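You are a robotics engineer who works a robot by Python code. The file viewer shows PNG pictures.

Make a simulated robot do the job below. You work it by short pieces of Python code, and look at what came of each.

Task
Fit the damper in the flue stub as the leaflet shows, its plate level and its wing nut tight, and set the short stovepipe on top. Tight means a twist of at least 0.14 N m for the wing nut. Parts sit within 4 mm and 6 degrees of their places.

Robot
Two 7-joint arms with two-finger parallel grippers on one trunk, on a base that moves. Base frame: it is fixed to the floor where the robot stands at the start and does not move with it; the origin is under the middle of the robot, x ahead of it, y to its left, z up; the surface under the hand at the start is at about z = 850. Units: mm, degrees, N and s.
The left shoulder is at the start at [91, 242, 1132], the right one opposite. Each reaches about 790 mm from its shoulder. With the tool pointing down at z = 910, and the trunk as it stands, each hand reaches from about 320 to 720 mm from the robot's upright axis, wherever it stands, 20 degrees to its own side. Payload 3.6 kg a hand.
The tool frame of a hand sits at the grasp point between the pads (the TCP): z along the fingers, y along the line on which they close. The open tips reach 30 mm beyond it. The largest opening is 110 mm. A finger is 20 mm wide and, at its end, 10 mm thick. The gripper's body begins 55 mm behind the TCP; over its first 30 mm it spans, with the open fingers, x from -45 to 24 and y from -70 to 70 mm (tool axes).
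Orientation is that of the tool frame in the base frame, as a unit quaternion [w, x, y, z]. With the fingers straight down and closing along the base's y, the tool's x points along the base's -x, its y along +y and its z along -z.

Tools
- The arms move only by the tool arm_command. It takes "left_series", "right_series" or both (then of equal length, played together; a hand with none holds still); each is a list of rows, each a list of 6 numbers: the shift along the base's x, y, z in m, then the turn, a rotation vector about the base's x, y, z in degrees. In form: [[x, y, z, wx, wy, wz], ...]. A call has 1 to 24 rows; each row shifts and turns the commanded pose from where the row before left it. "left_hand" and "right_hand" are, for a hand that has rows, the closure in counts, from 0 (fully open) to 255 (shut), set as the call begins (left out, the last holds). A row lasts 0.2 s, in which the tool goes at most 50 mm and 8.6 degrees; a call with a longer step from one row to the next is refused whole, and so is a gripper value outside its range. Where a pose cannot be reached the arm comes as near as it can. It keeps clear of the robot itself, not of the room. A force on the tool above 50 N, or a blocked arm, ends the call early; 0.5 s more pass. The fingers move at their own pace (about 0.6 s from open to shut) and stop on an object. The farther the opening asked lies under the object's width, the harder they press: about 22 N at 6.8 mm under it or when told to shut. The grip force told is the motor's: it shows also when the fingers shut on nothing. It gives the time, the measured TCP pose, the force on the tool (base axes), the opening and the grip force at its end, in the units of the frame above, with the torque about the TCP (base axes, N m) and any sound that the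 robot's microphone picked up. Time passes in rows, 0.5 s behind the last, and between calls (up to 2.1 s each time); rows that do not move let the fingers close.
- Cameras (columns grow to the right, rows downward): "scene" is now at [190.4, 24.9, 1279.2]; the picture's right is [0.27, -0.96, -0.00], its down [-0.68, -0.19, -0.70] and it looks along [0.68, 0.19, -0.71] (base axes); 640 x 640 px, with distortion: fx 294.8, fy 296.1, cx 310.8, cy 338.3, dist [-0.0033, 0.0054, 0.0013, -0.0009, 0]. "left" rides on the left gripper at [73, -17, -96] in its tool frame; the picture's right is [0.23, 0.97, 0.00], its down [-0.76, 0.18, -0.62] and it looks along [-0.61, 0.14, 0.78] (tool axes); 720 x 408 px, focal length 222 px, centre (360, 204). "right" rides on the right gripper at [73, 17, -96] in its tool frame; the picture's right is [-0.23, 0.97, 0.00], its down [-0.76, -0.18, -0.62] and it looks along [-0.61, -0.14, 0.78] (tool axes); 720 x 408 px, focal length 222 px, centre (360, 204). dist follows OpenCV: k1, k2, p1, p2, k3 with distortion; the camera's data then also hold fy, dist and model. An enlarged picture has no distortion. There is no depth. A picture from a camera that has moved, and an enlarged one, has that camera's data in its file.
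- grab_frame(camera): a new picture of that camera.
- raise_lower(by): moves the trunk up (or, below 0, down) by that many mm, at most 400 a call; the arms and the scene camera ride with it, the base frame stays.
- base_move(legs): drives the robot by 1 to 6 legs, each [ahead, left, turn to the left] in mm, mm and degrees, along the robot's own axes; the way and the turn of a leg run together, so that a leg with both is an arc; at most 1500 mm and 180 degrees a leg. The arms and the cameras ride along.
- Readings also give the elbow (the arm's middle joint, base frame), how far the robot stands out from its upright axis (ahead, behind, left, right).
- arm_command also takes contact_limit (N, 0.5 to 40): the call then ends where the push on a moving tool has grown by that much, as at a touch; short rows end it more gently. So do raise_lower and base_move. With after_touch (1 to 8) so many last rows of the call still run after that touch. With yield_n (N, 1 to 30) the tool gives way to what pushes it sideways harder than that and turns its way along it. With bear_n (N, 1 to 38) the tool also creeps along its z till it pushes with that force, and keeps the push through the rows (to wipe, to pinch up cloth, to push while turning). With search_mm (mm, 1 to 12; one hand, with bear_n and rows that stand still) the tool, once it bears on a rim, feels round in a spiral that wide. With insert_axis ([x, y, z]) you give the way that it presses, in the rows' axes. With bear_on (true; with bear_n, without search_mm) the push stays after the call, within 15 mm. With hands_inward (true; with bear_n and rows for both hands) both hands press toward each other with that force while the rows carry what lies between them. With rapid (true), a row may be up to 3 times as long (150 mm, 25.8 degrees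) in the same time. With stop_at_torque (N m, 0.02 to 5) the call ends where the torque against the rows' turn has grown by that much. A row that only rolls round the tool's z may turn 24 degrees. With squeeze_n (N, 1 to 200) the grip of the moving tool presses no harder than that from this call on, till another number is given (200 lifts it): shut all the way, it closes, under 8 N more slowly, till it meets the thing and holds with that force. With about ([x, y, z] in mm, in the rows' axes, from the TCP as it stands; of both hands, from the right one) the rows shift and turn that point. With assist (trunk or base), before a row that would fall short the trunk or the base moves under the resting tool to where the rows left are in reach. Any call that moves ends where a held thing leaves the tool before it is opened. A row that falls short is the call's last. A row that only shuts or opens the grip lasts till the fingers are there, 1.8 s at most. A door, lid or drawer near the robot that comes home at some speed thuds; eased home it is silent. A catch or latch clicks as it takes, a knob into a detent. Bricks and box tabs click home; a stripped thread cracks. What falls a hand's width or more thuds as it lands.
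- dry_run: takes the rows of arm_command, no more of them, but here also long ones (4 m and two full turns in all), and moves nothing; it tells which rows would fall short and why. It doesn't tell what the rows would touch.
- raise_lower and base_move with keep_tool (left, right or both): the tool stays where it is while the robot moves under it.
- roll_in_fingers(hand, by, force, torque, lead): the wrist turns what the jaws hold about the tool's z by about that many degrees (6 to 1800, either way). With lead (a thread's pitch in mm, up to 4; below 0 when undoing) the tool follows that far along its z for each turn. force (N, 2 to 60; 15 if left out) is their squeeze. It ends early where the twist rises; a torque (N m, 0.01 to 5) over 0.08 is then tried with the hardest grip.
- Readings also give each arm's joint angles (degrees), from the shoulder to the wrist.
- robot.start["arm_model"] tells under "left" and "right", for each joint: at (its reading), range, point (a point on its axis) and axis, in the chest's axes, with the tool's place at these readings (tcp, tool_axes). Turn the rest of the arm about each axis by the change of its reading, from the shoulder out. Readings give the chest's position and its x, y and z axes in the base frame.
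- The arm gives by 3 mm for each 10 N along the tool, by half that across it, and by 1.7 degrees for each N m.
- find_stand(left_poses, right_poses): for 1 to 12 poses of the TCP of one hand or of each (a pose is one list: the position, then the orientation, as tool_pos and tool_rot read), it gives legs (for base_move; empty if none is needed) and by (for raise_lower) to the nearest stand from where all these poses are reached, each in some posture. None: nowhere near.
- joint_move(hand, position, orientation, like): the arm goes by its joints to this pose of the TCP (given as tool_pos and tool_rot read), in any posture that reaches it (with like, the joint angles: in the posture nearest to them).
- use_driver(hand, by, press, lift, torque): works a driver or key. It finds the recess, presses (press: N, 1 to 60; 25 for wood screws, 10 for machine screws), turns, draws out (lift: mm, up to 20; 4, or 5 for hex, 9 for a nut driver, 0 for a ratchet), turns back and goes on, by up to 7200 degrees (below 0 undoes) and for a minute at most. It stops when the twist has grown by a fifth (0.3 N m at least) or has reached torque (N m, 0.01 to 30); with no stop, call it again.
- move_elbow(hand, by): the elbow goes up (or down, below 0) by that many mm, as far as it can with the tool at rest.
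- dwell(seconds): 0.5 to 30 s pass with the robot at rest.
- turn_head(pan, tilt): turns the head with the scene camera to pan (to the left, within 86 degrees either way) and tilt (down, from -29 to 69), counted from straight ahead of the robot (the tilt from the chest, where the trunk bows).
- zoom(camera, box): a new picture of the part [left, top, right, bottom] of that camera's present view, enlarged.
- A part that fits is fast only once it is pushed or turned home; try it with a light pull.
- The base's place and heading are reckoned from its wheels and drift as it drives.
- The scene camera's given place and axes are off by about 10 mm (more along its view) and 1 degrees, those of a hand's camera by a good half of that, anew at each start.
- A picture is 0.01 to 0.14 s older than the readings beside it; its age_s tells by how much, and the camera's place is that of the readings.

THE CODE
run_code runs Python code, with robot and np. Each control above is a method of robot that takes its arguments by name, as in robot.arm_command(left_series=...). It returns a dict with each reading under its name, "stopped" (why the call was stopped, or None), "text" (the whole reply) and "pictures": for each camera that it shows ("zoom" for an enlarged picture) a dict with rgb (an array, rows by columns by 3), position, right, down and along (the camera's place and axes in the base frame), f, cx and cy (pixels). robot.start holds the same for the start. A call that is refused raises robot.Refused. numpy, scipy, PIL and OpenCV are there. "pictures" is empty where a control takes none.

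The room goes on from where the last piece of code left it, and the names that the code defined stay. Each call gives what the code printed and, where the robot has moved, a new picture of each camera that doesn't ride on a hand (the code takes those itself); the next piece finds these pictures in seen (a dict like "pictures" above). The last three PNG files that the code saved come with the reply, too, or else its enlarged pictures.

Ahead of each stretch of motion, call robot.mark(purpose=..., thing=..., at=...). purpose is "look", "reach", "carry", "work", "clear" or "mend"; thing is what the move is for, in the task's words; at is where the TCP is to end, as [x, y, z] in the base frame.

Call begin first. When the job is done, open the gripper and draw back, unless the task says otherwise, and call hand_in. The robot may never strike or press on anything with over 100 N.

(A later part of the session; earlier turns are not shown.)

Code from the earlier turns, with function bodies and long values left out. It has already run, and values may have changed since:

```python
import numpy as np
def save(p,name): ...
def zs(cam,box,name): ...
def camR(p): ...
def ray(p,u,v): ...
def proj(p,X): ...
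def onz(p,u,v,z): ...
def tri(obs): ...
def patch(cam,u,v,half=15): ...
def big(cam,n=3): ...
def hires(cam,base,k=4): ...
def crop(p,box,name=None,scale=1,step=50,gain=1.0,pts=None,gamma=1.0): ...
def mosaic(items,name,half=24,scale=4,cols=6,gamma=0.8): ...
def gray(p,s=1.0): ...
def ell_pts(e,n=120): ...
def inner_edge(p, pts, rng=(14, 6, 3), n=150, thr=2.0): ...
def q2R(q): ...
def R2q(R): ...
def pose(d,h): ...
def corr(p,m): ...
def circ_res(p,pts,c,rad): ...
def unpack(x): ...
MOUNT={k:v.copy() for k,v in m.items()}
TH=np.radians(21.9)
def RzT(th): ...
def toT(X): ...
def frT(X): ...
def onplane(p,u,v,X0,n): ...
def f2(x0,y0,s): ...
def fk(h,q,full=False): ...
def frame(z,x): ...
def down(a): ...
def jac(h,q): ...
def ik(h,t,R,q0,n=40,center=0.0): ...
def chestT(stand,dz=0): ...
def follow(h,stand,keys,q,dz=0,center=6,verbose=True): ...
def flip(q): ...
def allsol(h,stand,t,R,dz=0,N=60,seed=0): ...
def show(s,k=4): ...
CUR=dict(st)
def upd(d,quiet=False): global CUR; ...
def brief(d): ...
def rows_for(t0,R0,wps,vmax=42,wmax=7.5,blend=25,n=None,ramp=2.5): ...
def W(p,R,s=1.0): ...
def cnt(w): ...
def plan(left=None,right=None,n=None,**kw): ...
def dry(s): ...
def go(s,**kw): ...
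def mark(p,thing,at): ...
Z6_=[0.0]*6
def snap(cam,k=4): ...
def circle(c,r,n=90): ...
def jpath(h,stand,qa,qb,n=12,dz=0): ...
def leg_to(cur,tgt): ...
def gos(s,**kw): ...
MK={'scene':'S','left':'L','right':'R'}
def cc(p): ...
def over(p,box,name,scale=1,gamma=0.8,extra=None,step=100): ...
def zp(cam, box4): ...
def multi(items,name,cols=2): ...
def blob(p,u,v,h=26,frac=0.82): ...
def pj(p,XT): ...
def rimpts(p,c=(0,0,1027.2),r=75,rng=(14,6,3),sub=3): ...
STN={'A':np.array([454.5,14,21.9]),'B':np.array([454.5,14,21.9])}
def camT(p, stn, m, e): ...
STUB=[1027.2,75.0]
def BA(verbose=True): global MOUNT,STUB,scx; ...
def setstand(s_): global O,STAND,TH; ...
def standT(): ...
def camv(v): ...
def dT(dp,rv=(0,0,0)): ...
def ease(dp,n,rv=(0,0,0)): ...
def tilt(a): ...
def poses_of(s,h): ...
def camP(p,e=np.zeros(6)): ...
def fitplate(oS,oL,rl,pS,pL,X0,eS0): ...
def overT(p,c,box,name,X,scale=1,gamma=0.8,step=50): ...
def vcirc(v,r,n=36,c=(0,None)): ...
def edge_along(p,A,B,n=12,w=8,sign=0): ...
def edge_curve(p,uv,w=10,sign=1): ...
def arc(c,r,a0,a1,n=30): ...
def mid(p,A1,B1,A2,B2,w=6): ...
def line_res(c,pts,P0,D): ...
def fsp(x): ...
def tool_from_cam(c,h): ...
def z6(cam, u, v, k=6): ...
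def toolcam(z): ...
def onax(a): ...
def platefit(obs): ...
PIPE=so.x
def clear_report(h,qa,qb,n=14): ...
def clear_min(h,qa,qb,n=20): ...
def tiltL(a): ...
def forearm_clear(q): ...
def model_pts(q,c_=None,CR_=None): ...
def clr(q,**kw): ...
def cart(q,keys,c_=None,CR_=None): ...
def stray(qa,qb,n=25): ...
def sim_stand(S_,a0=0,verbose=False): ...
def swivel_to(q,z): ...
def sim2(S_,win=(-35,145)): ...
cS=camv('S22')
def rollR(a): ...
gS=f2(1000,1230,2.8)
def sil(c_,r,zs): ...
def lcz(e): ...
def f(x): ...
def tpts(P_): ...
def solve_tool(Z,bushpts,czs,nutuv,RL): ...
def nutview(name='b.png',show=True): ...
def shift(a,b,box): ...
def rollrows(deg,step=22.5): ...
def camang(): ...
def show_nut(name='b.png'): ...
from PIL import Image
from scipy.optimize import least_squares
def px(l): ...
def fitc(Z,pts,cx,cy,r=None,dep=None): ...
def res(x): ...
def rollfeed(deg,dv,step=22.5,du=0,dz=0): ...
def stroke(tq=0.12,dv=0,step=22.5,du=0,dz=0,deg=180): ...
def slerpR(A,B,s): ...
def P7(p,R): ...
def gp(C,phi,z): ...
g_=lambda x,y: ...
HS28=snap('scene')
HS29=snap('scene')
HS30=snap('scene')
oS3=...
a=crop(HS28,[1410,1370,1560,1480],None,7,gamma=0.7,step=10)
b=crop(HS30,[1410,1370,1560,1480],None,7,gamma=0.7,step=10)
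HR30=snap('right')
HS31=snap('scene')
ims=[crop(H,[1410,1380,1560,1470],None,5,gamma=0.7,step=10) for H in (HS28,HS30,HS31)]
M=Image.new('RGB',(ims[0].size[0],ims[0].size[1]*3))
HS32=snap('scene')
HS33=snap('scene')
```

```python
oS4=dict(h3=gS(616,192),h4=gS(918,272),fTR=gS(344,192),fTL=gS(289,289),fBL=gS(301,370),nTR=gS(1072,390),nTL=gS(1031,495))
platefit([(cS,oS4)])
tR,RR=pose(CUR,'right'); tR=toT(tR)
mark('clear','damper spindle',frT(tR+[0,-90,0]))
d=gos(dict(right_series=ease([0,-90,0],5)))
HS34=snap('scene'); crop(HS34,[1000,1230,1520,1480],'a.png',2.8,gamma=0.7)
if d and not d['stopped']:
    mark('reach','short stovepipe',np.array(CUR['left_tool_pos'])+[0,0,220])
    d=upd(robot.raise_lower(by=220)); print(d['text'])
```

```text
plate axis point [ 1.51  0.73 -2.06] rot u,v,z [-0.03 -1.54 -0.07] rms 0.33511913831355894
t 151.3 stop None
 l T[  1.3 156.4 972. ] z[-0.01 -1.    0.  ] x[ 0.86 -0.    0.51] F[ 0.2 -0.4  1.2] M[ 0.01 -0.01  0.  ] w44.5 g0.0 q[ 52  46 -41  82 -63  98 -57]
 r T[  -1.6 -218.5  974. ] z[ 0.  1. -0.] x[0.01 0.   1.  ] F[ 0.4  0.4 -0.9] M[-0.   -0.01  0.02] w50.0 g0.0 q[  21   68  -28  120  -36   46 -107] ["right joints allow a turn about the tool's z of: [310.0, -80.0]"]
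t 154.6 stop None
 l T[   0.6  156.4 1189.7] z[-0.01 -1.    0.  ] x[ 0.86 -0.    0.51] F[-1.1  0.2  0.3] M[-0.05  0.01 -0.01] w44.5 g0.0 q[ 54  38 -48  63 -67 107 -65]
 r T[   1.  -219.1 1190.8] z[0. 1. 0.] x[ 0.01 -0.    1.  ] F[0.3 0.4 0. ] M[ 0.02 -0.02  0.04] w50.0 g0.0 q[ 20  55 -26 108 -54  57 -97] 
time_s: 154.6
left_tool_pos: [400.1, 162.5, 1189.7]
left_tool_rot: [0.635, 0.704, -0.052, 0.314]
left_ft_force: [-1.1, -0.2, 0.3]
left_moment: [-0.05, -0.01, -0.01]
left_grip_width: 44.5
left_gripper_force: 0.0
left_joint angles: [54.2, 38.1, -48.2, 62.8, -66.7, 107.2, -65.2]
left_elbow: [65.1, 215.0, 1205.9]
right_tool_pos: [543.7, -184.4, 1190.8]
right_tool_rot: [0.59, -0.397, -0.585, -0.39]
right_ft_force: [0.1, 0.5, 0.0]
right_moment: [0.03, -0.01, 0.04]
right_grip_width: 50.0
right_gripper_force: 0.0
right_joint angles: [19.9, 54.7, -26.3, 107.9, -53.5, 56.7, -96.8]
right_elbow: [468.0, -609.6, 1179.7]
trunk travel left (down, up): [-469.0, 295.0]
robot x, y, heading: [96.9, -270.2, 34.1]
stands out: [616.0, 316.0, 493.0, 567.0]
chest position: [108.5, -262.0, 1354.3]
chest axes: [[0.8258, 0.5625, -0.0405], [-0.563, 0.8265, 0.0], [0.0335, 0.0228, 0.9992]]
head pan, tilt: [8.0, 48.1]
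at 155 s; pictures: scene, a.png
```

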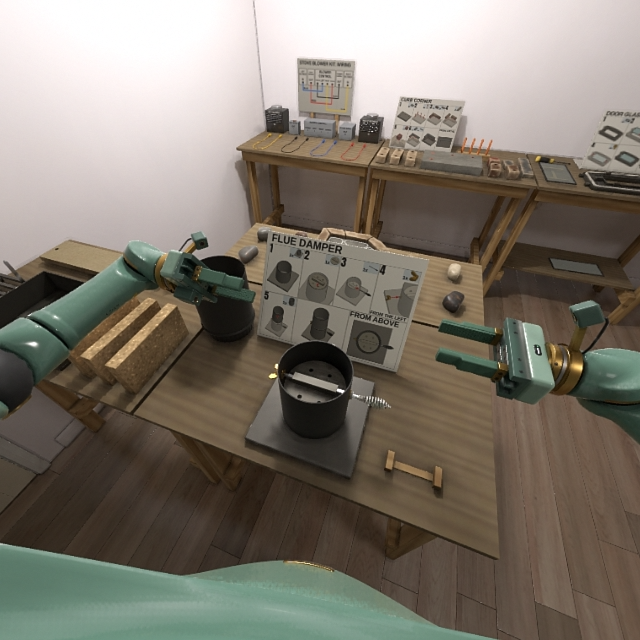

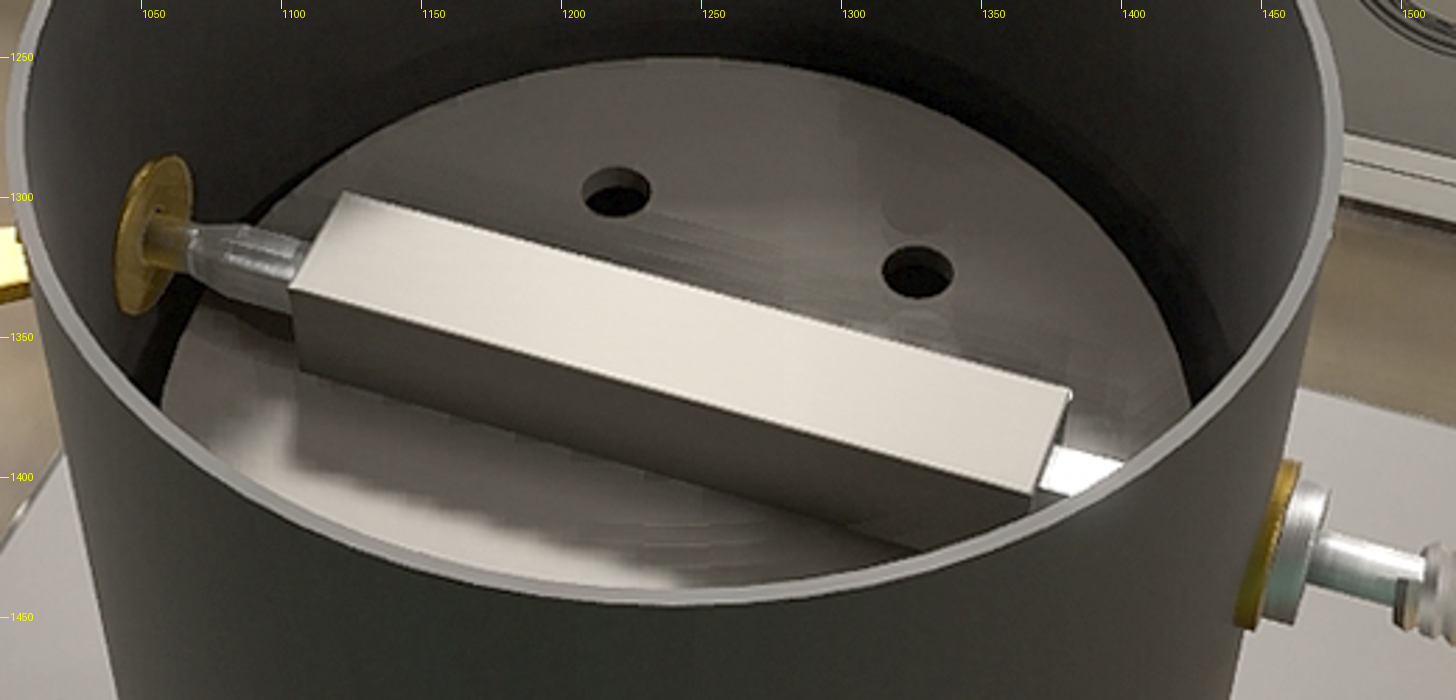

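```python
x,y,h=CUR['robot x, y, heading']; Rh=RzT(np.radians(h))
CH0=Rh.T@(np.array(CUR['chest position'])-[x,y,0]); CR0=Rh.T@np.array(CUR['chest axes']).T
print(CH0,CR0)
q0=np.array(CUR['left_joint angles'],float)
for st in [(-430,-40,-15),(-430,40,-12),(-430,60,-20),(-430,120,-15)]:
  for phi,phi2 in [(200,165),(215,180)]:
    c_,CR_=chestT(st); t0,R0=fk('left',q0); t0=c_+CR_@t0; R0=CR_@R0
    print('stand',st,phi,phi2,'hand',t0.round())
    RG=down(phi+90)
    keys=[('pre',gp(PIPE,phi,1110),RG),('grasp',gp(PIPE,phi,1033.4),RG),('lift',gp(PIPE,phi,1140)+[-20,-15,0],RG),('mid',gp([70,170],(phi+phi2)/2,1235),down((phi+phi2)/2+90)),('over',gp([0,0],phi2,1230),down(phi2+90)),('set',gp([0,0],phi2,1180),down(phi2+90))]
    follow('left',st,keys,q0.copy(),center=0)
```

```text
[  14.2     0.29 1354.3 ] [[ 1.   -0.    0.04]
 [ 0.    1.    0.  ]
 [-0.04  0.    1.  ]]
stand (-430, -40, -15) 200 165 hand [  96.   14. 1192.]
pre        [  72   73  -74   89 -129  105  -73] err 0/0 elbow [-151.  436. 1321.] reach 470
grasp      [  63   70  -75   84 -126   91  -68] err 0/0 elbow [-146.  428. 1294.] reach 485
lift       [  75   75  -74   96 -130  110  -70] err 0/0 elbow [-160.  444. 1330.] reach 444
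mid        [  88   68  -70  123 -130  131  -65] err 0/0 elbow [-128.  420. 1352.] reach 337
over       [  88   41  -71  128 -131  132  -51] err 0/0 elbow [ -43.  297. 1343.] reach 316
set        [  81   42  -74  129 -137  127  -49] err 0/0 elbow [ -48.  302. 1312.] reach 310
stand (-430, -40, -15) 215 180 hand [  96.   14. 1192.]
pre        [  73   70  -75   87 -130  105  -57] err 0/0 elbow [-138.  426. 1317.] reach 474
grasp      [  64   67  -75   83 -127   93  -52] err 0/0 elbow [-135.  417. 1290.] reach 489
lift       [  76   72  -74   95 -131  111  -54] err 0/0 elbow [-147.  434. 1328.] reach 449
mid        [  89   65  -72  122 -130  131  -47] err 0/0 elbow [-112.  405. 1353.] reach 342
over       [  88   37  -72  126 -131  132  -34] err 0/0 elbow [ -36.  277. 1344.] reach 325
set        [  82   38  -75  127 -137  127  -32] err 0/0 elbow [ -40.  282. 1313.] reach 319
stand (-430, 40, -12) 200 165 hand [  92.  121. 1192.]
pre        [  78   60  -80   90 -131  106  -63] err 0/0 elbow [-123.  485. 1314.] reach 465
grasp      [  69   58  -79   86 -131   95  -59] err 0/0 elbow [-123.  476. 1281.] reach 480
lift       [  81   62  -79   97 -131  111  -60] err 0/0 elbow [-127.  491. 1325.] reach 442
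mid        [  93   50  -77  117 -129  127  -53] err 0/0 elbow [ -84.  439. 1362.] reach 363
over       [  92   23  -78  114 -130  127  -46] err 0/0 elbow [ -36.  301. 1360.] reach 376
set        [  86   23  -81  115 -134  122  -44] err 0/0 elbow [ -37.  304. 1328.] reach 371
stand (-430, 40, -12) 215 180 hand [  92.  121. 1192.]
pre        [  79   57  -81   88 -131  107  -47] err 0/0 elbow [-111.  472. 1314.] reach 473
grasp      [  70   54  -80   83 -131   96  -43] err 0/0 elbow [-112.  462. 1279.] reach 488
lift       [  82   58  -80   95 -131  111  -44] err 0/0 elbow [-114.  477. 1325.] reach 450
mid        [  94   46  -78  115 -129  127  -36] err 0/0 elbow [ -73.  421. 1365.] reach 373
over       [  93   19  -78  111 -129  126  -30] err 0/0 elbow [ -35.  281. 1363.] reach 388
set        [  87   20  -82  112 -134  121  -28] err 0/0 elbow [ -35.  284. 1331.] reach 383
stand (-430, 60, -20) 200 165 hand [  98.   68. 1192.]
pre        [  72   72  -74   99 -130  106  -57] err 0/0 elbow [-107.  506. 1317.] reach 434
grasp      [  62   69  -75   95 -129   93  -52] err 0/0 elbow [-104.  498. 1290.] reach 450
lift       [  75   73  -73  105 -131  111  -55] err 0/0 elbow [-110.  510. 1326.] reach 410
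mid        [  89   57  -71  123 -131  131  -49] err 0/0 elbow [ -51.  443. 1351.] reach 336
over       [  90   28  -74  118 -133  131  -42] err 0/0 elbow [  -3.  291. 1348.] reach 359
set        [  83   28  -77  120 -137  126  -40] err 0/0 elbow [  -6.  296. 1315.] reach 353
stand (-430, 60, -20) 215 180 hand [  98.   68. 1192.]
pre        [  73   68  -75   97 -131  107  -41] err 0/0 elbow [ -94.  493. 1314.] reach 442
grasp      [  64   65  -76   92 -131   94  -37] err 0/0 elbow [ -92.  485. 1286.] reach 457
lift       [  76   69  -75  103 -132  112  -39] err 0/0 elbow [ -96.  497. 1324.] reach 419
mid        [  90   53  -73  121 -131  131  -32] err 0/0 elbow [ -41.  425. 1353.] reach 346
over       [  90   24  -75  115 -133  130  -26] err 0/0 elbow [  -3.  271. 1351.] reach 372
set        [  84   25  -78  116 -137  125  -24] err 0/0 elbow [  -5.  276. 1318.] reach 366
stand (-430, 120, -15) 200 165 hand [  96.  174. 1192.]
pre        [  79   56  -81   94 -132  107  -51] err 0/0 elbow [ -85.  529. 1312.] reach 452
grasp      [  70   53  -81   90 -133   97  -48] err 0/0 elbow [ -87.  520. 1277.] reach 467
lift       [  82   56  -81  100 -132  112  -49] err 0/0 elbow [ -85.  531. 1324.] reach 431
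mid        [  94   39  -79  113 -128  126  -43] err 0/0 elbow [ -40.  448. 1367.] reach 381
over       [  94   12  -80  102 -129  124  -43] err 0/0 elbow [ -26.  301. 1370.] reach 423
set        [  89   12  -83  103 -133  119  -40] err 0/0 elbow [ -26.  303. 1337.] reach 418
stand (-430, 120, -15) 215 180 hand [  96.  174. 1192.]
pre        [  80   52  -82   91 -131  107  -36] err 0/0 elbow [ -74.  513. 1313.] reach 462
grasp      [  71   50  -82   86 -133   97  -33] err 0/0 elbow [ -77.  504. 1276.] reach 477
lift       [  83   53  -82   97 -132  112  -33] err 0/0 elbow [ -74.  515. 1325.] reach 442
mid        [  95   36  -80  110 -128  125  -27] err 0/0 elbow [ -34.  430. 1370.] reach 394
over       [  95    8  -81   98 -128  123  -27] err 0/0 elbow [ -29.  282. 1373.] reach 437
set        [  89    9  -84  100 -132  118  -25] err 0/0 elbow [ -29.  284. 1340.] reach 432
at 155 s; pictures: none, as the robot has not moved
```

```python
leg=leg_to(standT(),(-432,40,-12)); print(leg)
mark('reach','short stovepipe',frT([90,121,1190]))
d=upd(robot.base_move(legs=[leg])); print(standT())
HS35=snap('scene'); k35=camP(HS35)
X=np.r_[circle(PIPE,75.9,60),circle([0,0,1027.15],75.3,60),[[a,b,866] for a in (-123,123) for b in (-123,123)]]
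overT(HS35,k35,[300,900,1500,2100],'a.png',X,1.1,gamma=0.7,step=100)
```

```text
[12.34620333283758, 169.065829032447, -23.663343558958644]
t 156.8 stop None
 l T[  88.9  115.2 1191. ] z[-0.41 -0.91  0.  ] x[ 0.78 -0.35  0.51] F[-0.6  0.  -0.5] M[-0.03  0.01 -0.01] w44.5 g0.0 q[ 54  38 -48  63 -67 107 -65]
 r T[ -64.7 -228.6 1192.5] z[0.41 0.91 0.  ] x[ 0.01 -0.01  1.  ] F[ 0.2  0.  -0.7] M[-0.02 -0.01  0.01] w50.0 g0.1 q[ 20  55 -26 108 -53  57 -97] 
(np.float64(-435.84220595897904), np.float64(37.591569760986424), np.float64(-12.136656441041357))
at 157 s; pictures: scene, a.png
```

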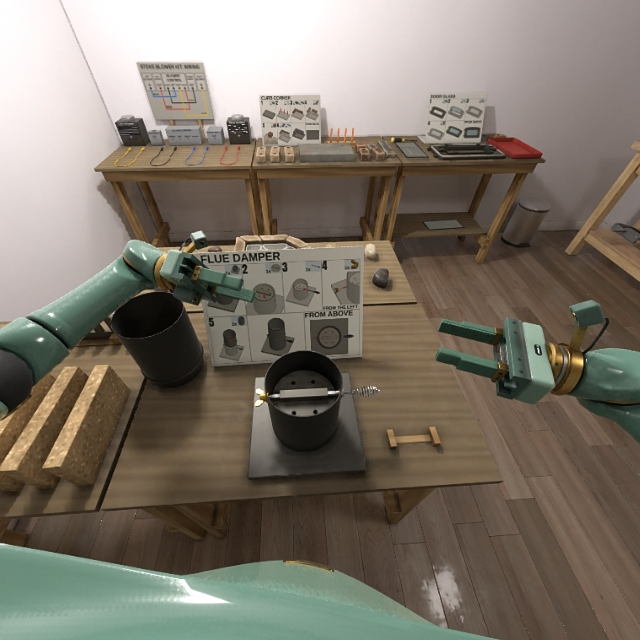

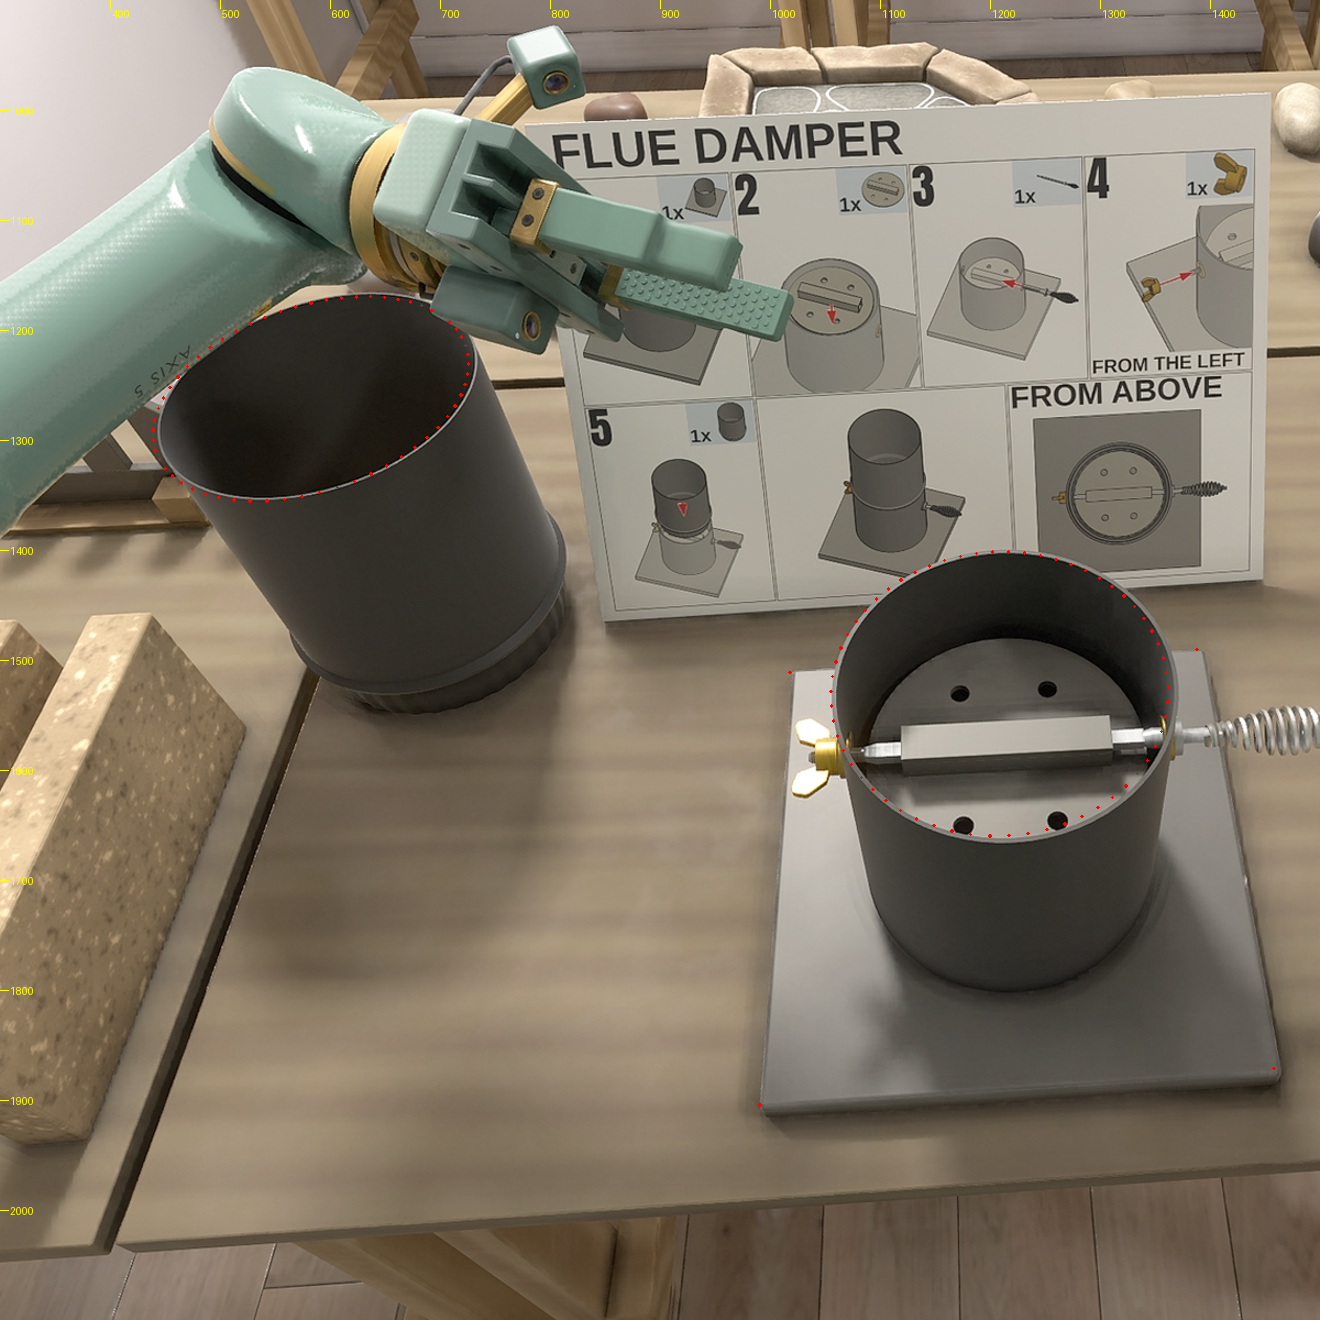

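```python
pS=inner_edge(HS35,proj(k35,circle([0,-1.5,1027.15],75.3,60)),(8,4,2))[::3].astype(float)
pP=inner_edge(HS35,proj(k35,circle(PIPE+[0,-1,0],75.9,60)),(8,4,2))[::3].astype(float)
def fE(x):
    k=camT(HS35,x[:3],MOUNT[MK['scene']],np.zeros(6))
    return np.r_[circ_res(k,pS,[0,0,STUB[0]],STUB[1]),0.5*circ_res(k,pP,PIPE,75.9),(x[2]-STN['D'][2])/0.3]
so=least_squares(fE,STN['D'],loss='soft_l1',f_scale=0.5); print(so.x,STN['D'],np.sqrt(np.mean(so.fun**2)))
STN['E']=so.x.copy(); setstand('E'); k35=camP(HS35)
print(standT())
X=np.r_[circle(PIPE,75.9,60),circle([*PIPE[:2],851.7],70,60),circle([*PIPE[:2],884],81,60)]
overT(HS35,k35,[420,1140,860,1600],'a.png',X,2.8,gamma=0.55,step=50)
Z=z6('scene',1200,1580,6); Image.fromarray(Z['rgb']).resize((1600,1600),Image.BICUBIC).crop((0,400,1600,1200)).save('b.png')
```

```text
[459.38  15.48  22.04] [459.2   17.7   22.44] 0.428892868050842
(np.float64(-435.42530262475606), np.float64(36.6839263314904), np.float64(-11.737998100603818))
at 157 s; pictures: a.png, b.png
```

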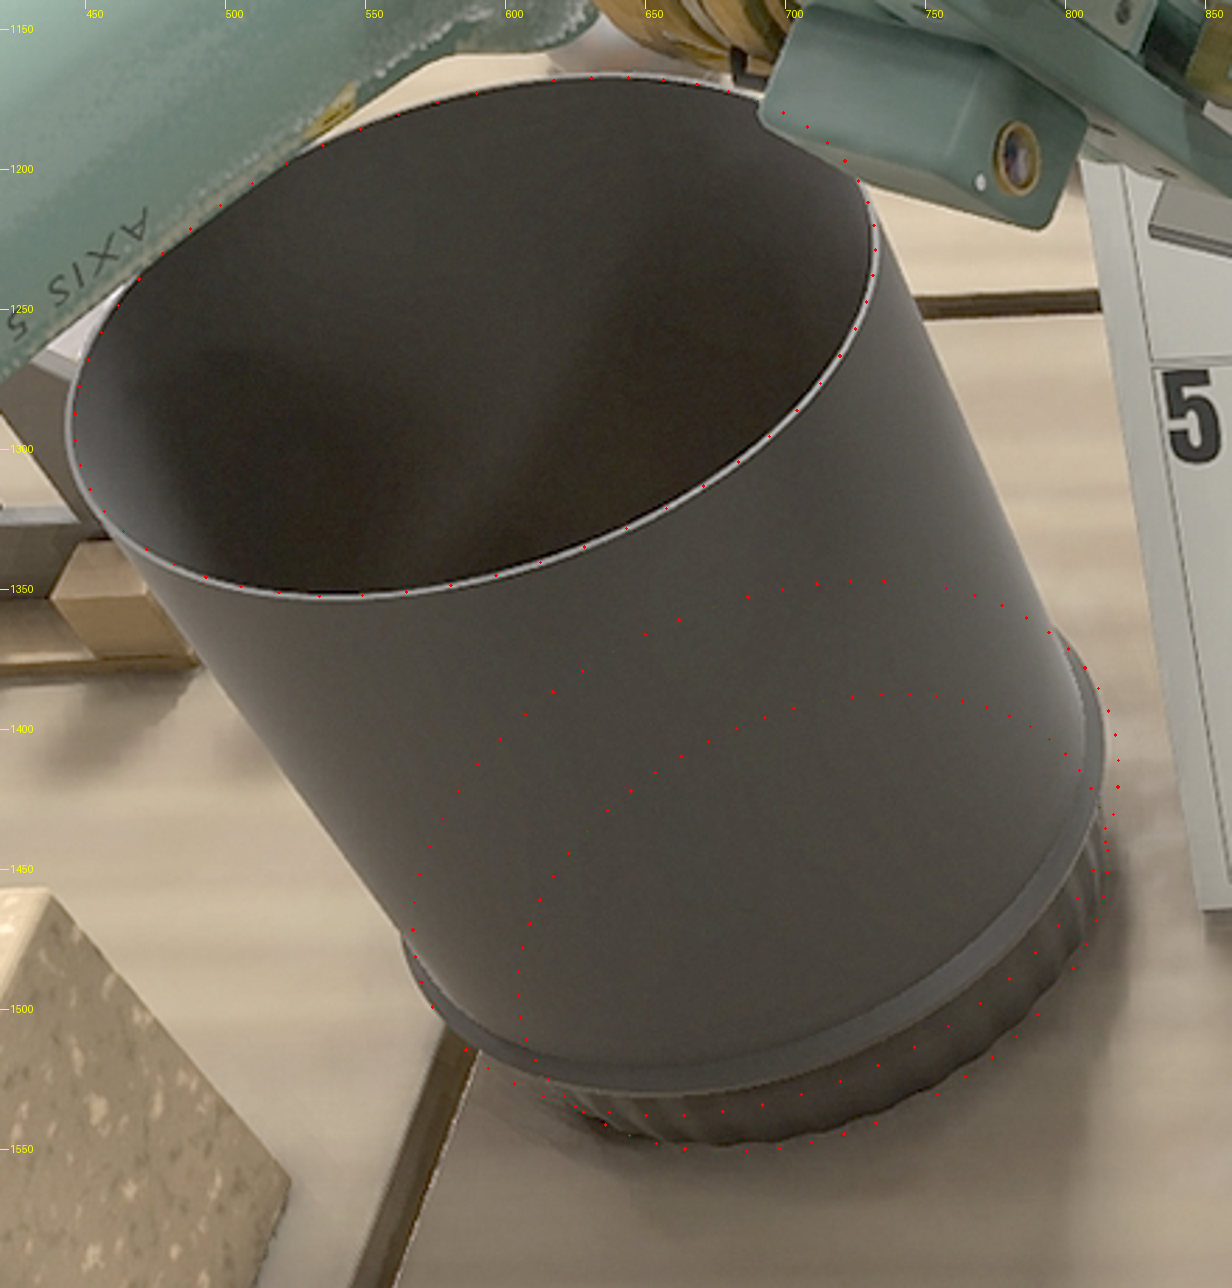

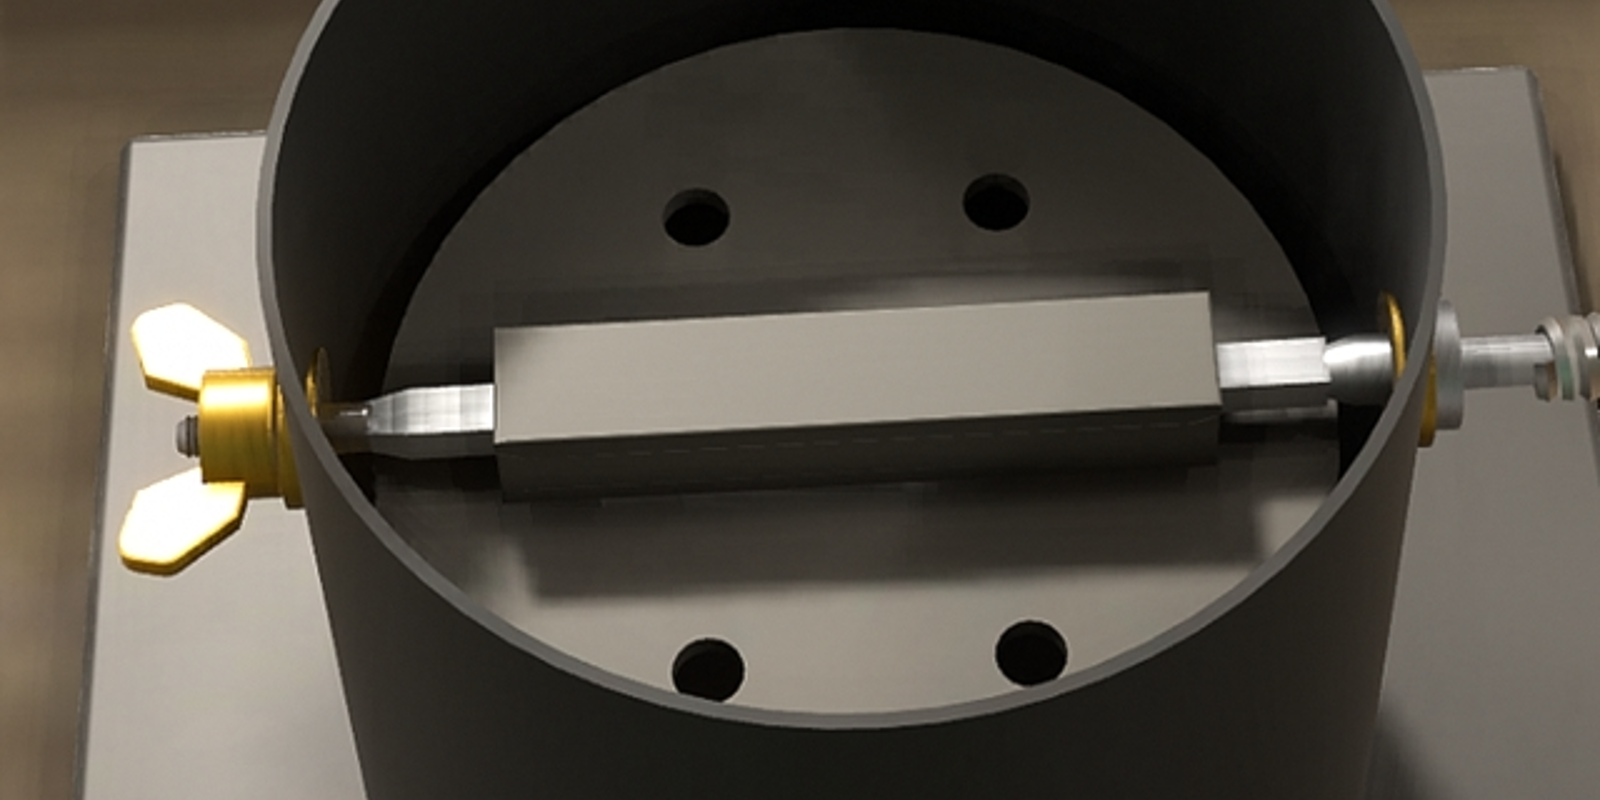

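```python
PHI=200; RG=down(PHI+90)
s=plan(left=[W(gp(PIPE,PHI,1150),slerpR(RzT(TH).T@pose(CUR,'left')[1],RG,0.93)),W(gp(PIPE,PHI,1100),RG,0.8)])
dry(s)
mark('reach','short stovepipe',frT(gp(PIPE,PHI,1033.4)))
d=gos(s,left_hand=cnt(40))
HL36=snap('left'); kk=camP(HL36)
overT(HL36,kk,[400,0,2400,1632],'a.png',circle(PIPE,75.9,90),0.7,gamma=0.6,step=100)
```

```text
15 rows: every row is in reach
t 160.3 stop None
 l T[ 111.5  317.9 1099.7] z[ 0. -0. -1.] x[ 0.34 -0.94  0.  ] F[-0.  -0.3  0.2] M[-0.01 -0.02 -0.01] w40.7 g0.1 q[  77   60  -80   89 -131  105  -63]
 r T[ -62.6 -226.4 1192.8] z[0.4  0.92 0.  ] x[ 0.01 -0.01  1.  ] F[ 0.3 -0.7 -0.2] M[-0.01 -0.03 -0.01] w50.0 g0.0 q[ 20  55 -26 108 -53  57 -97] ["left joints allow a turn about the tool's z of: [110.0, -250.0]"]
at 160 s; pictures: scene, a.png
```

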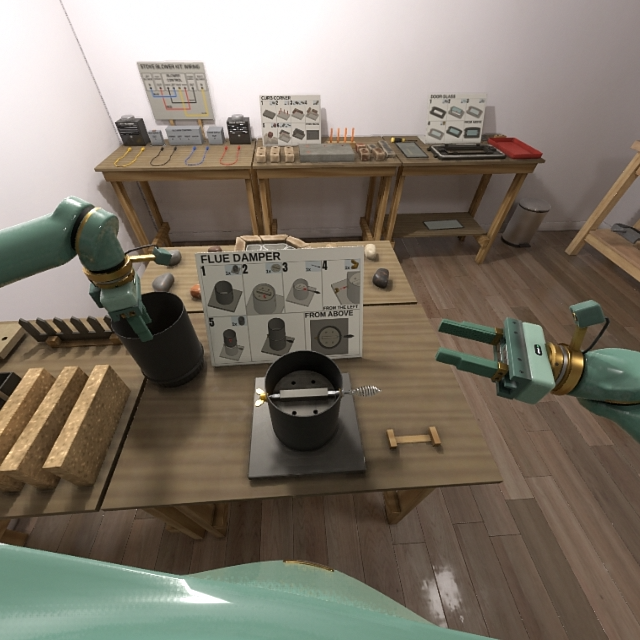

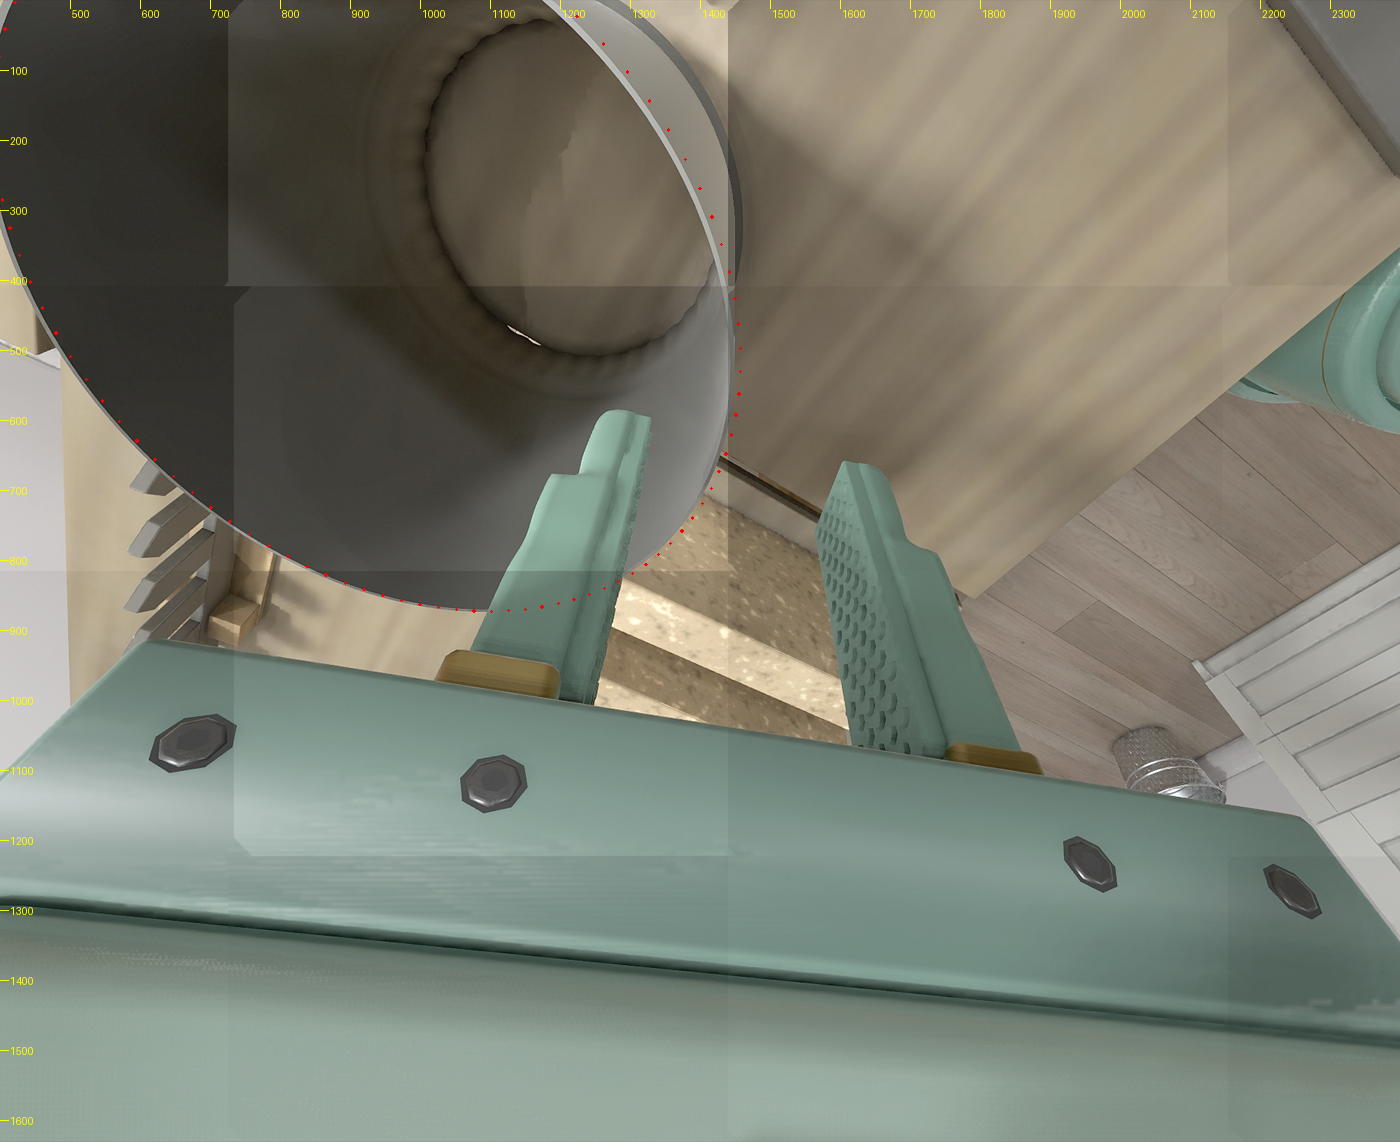

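```python
kt=toolcam(HL36)
def ray_k(k,pts):
    R=np.array([k['right'],k['down'],k['along']]); return np.array(k['position']),np.c_[(pts[:,0]-k['cx'])/k['f'],(pts[:,1]-k['cy'])/k['f'],np.ones(len(pts))]@R
def fit_top(H,guess,r=75.9,rng=(20,8,3),mask=None):
    kt=toolcam(H); X=circle(guess,r,90); X=X[((X-kt['position'])@kt['along'])>20]
    pts=inner_edge(H,proj(kt,X),rng).astype(float)
    if mask is not None: pts=pts[mask(pts)]
    so=least_squares(lambda x: circ_res(kt,pts,x,r),guess,loss='soft_l1',f_scale=0.3)
    return so.x,pts,np.median(np.abs(so.fun))
x_,pts,r_=fit_top(HL36,[0,-79,46.5]); print(x_,len(pts),r_)
# bottom opening (inner edge), hand picks
gB=lambda x,y:(400+x/0.7,y/0.7)
pb=np.array([gB(*p) for p in [(540,20),(480,42),(440,95),(426,165),(440,235),(475,295),(535,343),(595,355),(660,340),(700,300),(712,272)]])
so=least_squares(lambda x: circ_res(kt,pb,[x[0],x[1],x_[2]+201.7],x[2]),[0,-79,68]); print('bottom',so.x,so.fun.round(1))
crop(HL36,[380,0,1600,950],'a.png',1.1,gamma=0.6,step=100,pts=np.r_[pts,pb])
```

```text
[  0.24 -80.23  48.1 ] 79 0.023876239295304913
bottom [ -0.03 -79.22  70.1 ] [-0.2  0.1 -0.1  0.1  0.   0.2  0.4 -1.1  0.4  0.5 -0.2]
at 160 s; pictures: a.png
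```

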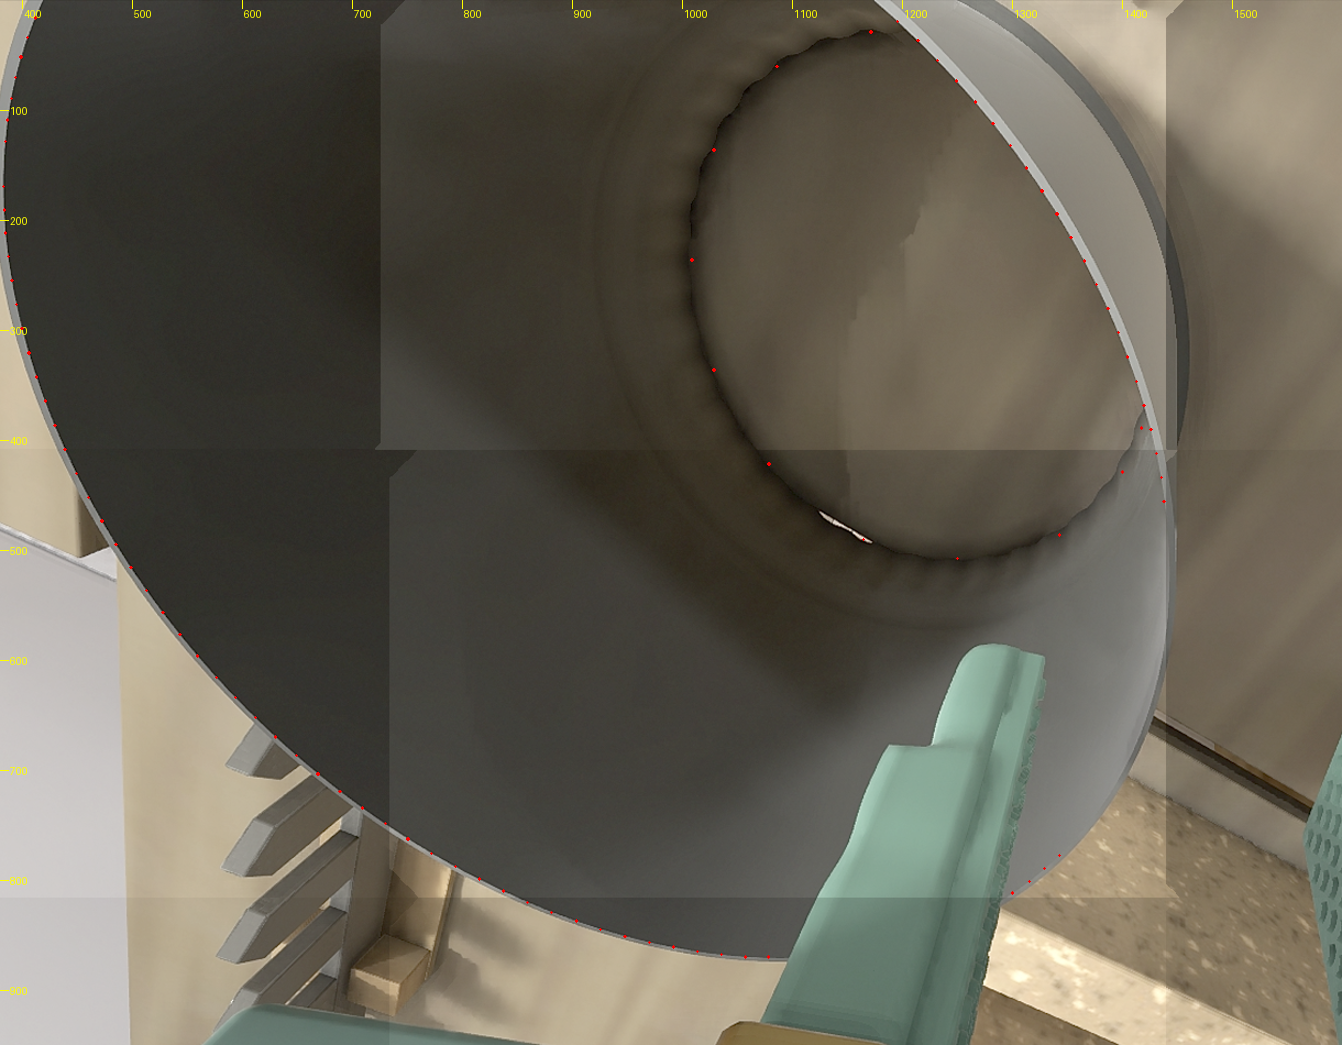

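```python
tL,RL=pose(CUR,'left'); RLT=RzT(TH).T@RL
dp=RLT@np.array([0.7,-3.4,0])+[0,0,-68]
mark('reach','short stovepipe',frT(toT(tL)+dp))
d=gos(dict(left_series=ease(dp,5)))
if d and not d['stopped']:
    HL37=snap('left')
    x_,pts,r_=fit_top(HL37,[0,-76.7,-20]); print(x_,len(pts),r_)
    crop(HL37,[0,0,2400,1632],'a.png',0.6,gamma=0.6,step=100,pts=pts)
```

```text
t 161.7 stop None
 l T[ 115.6  318.8 1033.2] z[ 0.  0. -1.] x[ 0.34 -0.94  0.  ] F[ 0.9 -0.4  0.1] M[-0.04  0.01  0.02] w40.7 g0.1 q[  69   57  -80   83 -130   95  -61]
 r T[ -62.4 -226.5 1192.7] z[ 0.4   0.92 -0.  ] x[ 0.01 -0.    1.  ] F[ 0.1 -0.9  0.3] M[ 0.01  0.03 -0.01] w50.0 g0.0 q[ 20  55 -26 108 -53  57 -97] ["left joints allow a turn about the tool's z of: [110.0, -250.0]"]
[ -0.73 -76.17 -19.28] 32 0.05103633268831942
at 162 s; pictures: scene, a.png
```

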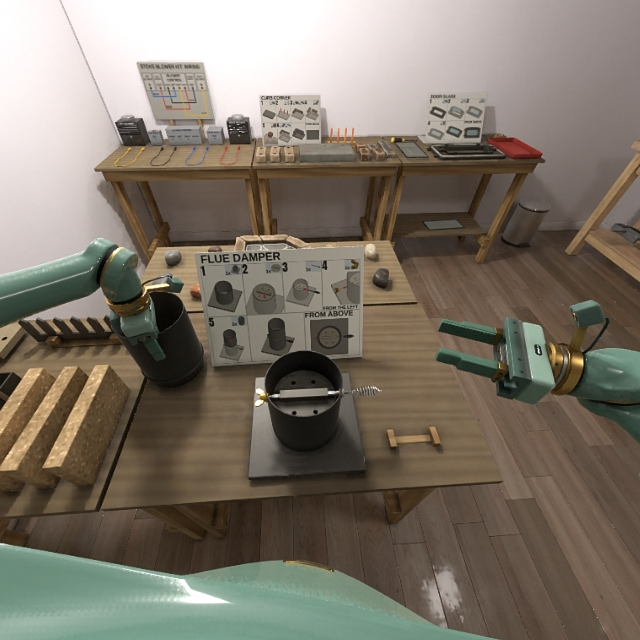

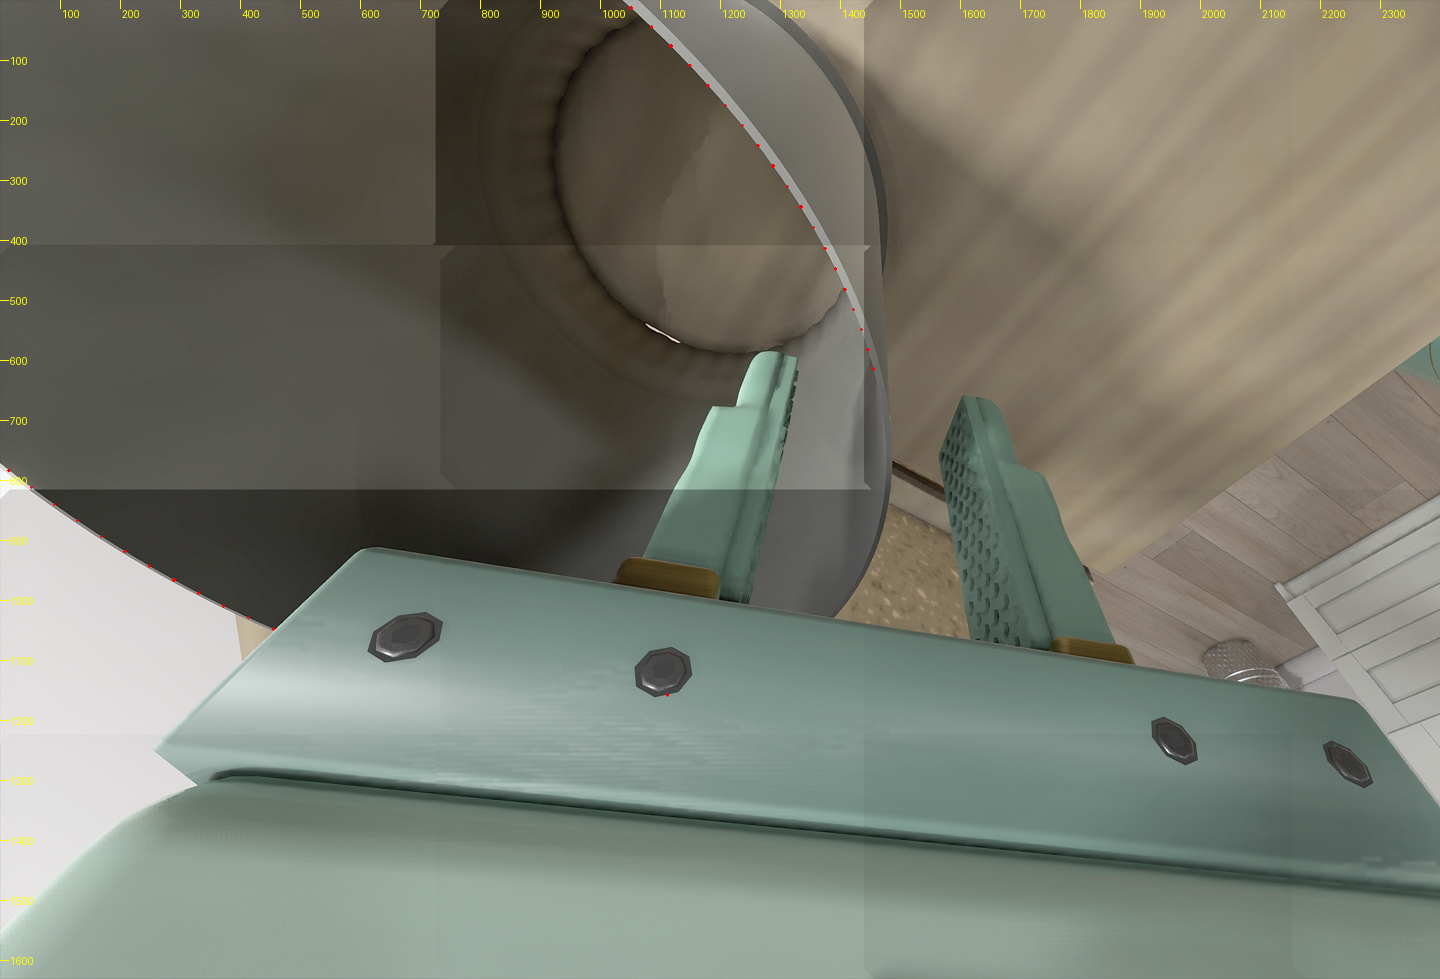

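```python
def carry_plan(phi2,zt=1231):
    return plan(left=[W(gp([180,344],PHI,1090),RG,0.7),W(gp([110,305],PHI-5,1190),down(PHI+85)),W(gp([55,210],(PHI+phi2)/2,zt+4),down((PHI+phi2)/2+90)),W(gp([0,0],phi2,zt),down(phi2+90))],vmax=36,ramp=3)
for p2 in (150,165,180,200):
    s=carry_plan(p2); print(p2); dry(s)
```

```text
150
17 rows: every row is in reach
165
17 rows: every row is in reach
180
18 rows: every row is in reach
200
18 rows: every row is in reach
at 162 s; pictures: scene
```

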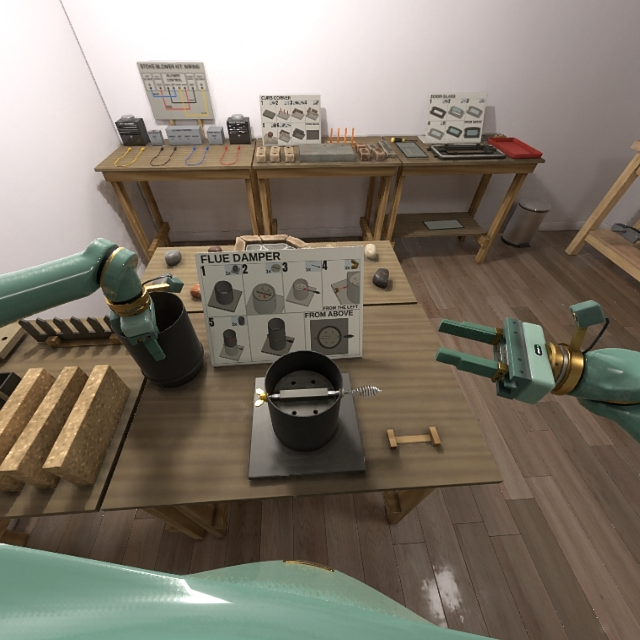

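```python
d=gos(dict(left_series=[Z6_]),left_hand=255)
if d and not d['stopped'] and 1.0<d['left_grip_width']<5:
    PHI2=165; s=carry_plan(PHI2)
    mark('carry','short stovepipe',frT(gp([0,0],PHI2,1173)))
    d=gos(s)
    HL38=snap('left'); HS38=snap('scene')
    crop(HL38,[0,0,2400,1632],'a.png',0.6,gamma=0.6,step=100)
    k38=camP(HS38)
    overT(HS38,k38,[950,1100,1550,1800],'b.png',circle([0,0,1027.15],77.4,60),2,gamma=0.55,step=50)
```

```text
t 162.3 stop None
 l T[ 116.5  319.1 1033.2] z[-0. -0. -1.] x[ 0.34 -0.94  0.  ] F[-0.7  1.2  1.8] M[ 0.01 -0.05  0.05] w2.8 g22.1 q[  69   57  -79   83 -130   95  -61]
 r T[ -62.8 -226.1 1192.7] z[ 0.4   0.92 -0.  ] x[ 0.01 -0.    1.  ] F[ 0.2 -0.7  0.4] M[0.01 0.01 0.01] w50.0 g0.1 q[ 20  55 -26 108 -53  57 -97] ["left joints allow a turn about the tool's z of: [110.0, -250.0]"]
t 166.2 stop None
 l T[ -74.8   16.7 1230.9] z[-0.01  0.   -1.  ] x[-0.26 -0.96  0.  ] F[-0.6  0.1 -5.6] M[0.1  0.39 0.  ] w2.6 g22.0 q[  91   22  -77  113 -131  128  -48]
 r T[ -61.3 -226.4 1191.8] z[0.4  0.92 0.  ] x[ 0.01 -0.01  1.  ] F[-0.1  0.3 -0.9] M[ 0.01 -0.03 -0.04] w50.0 g0.0 q[ 20  54 -26 107 -54  57 -98] ["left joints allow a turn about the tool's z of: [130.0, -240.0]"]
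at 166 s; pictures: scene, a.png, b.png
```

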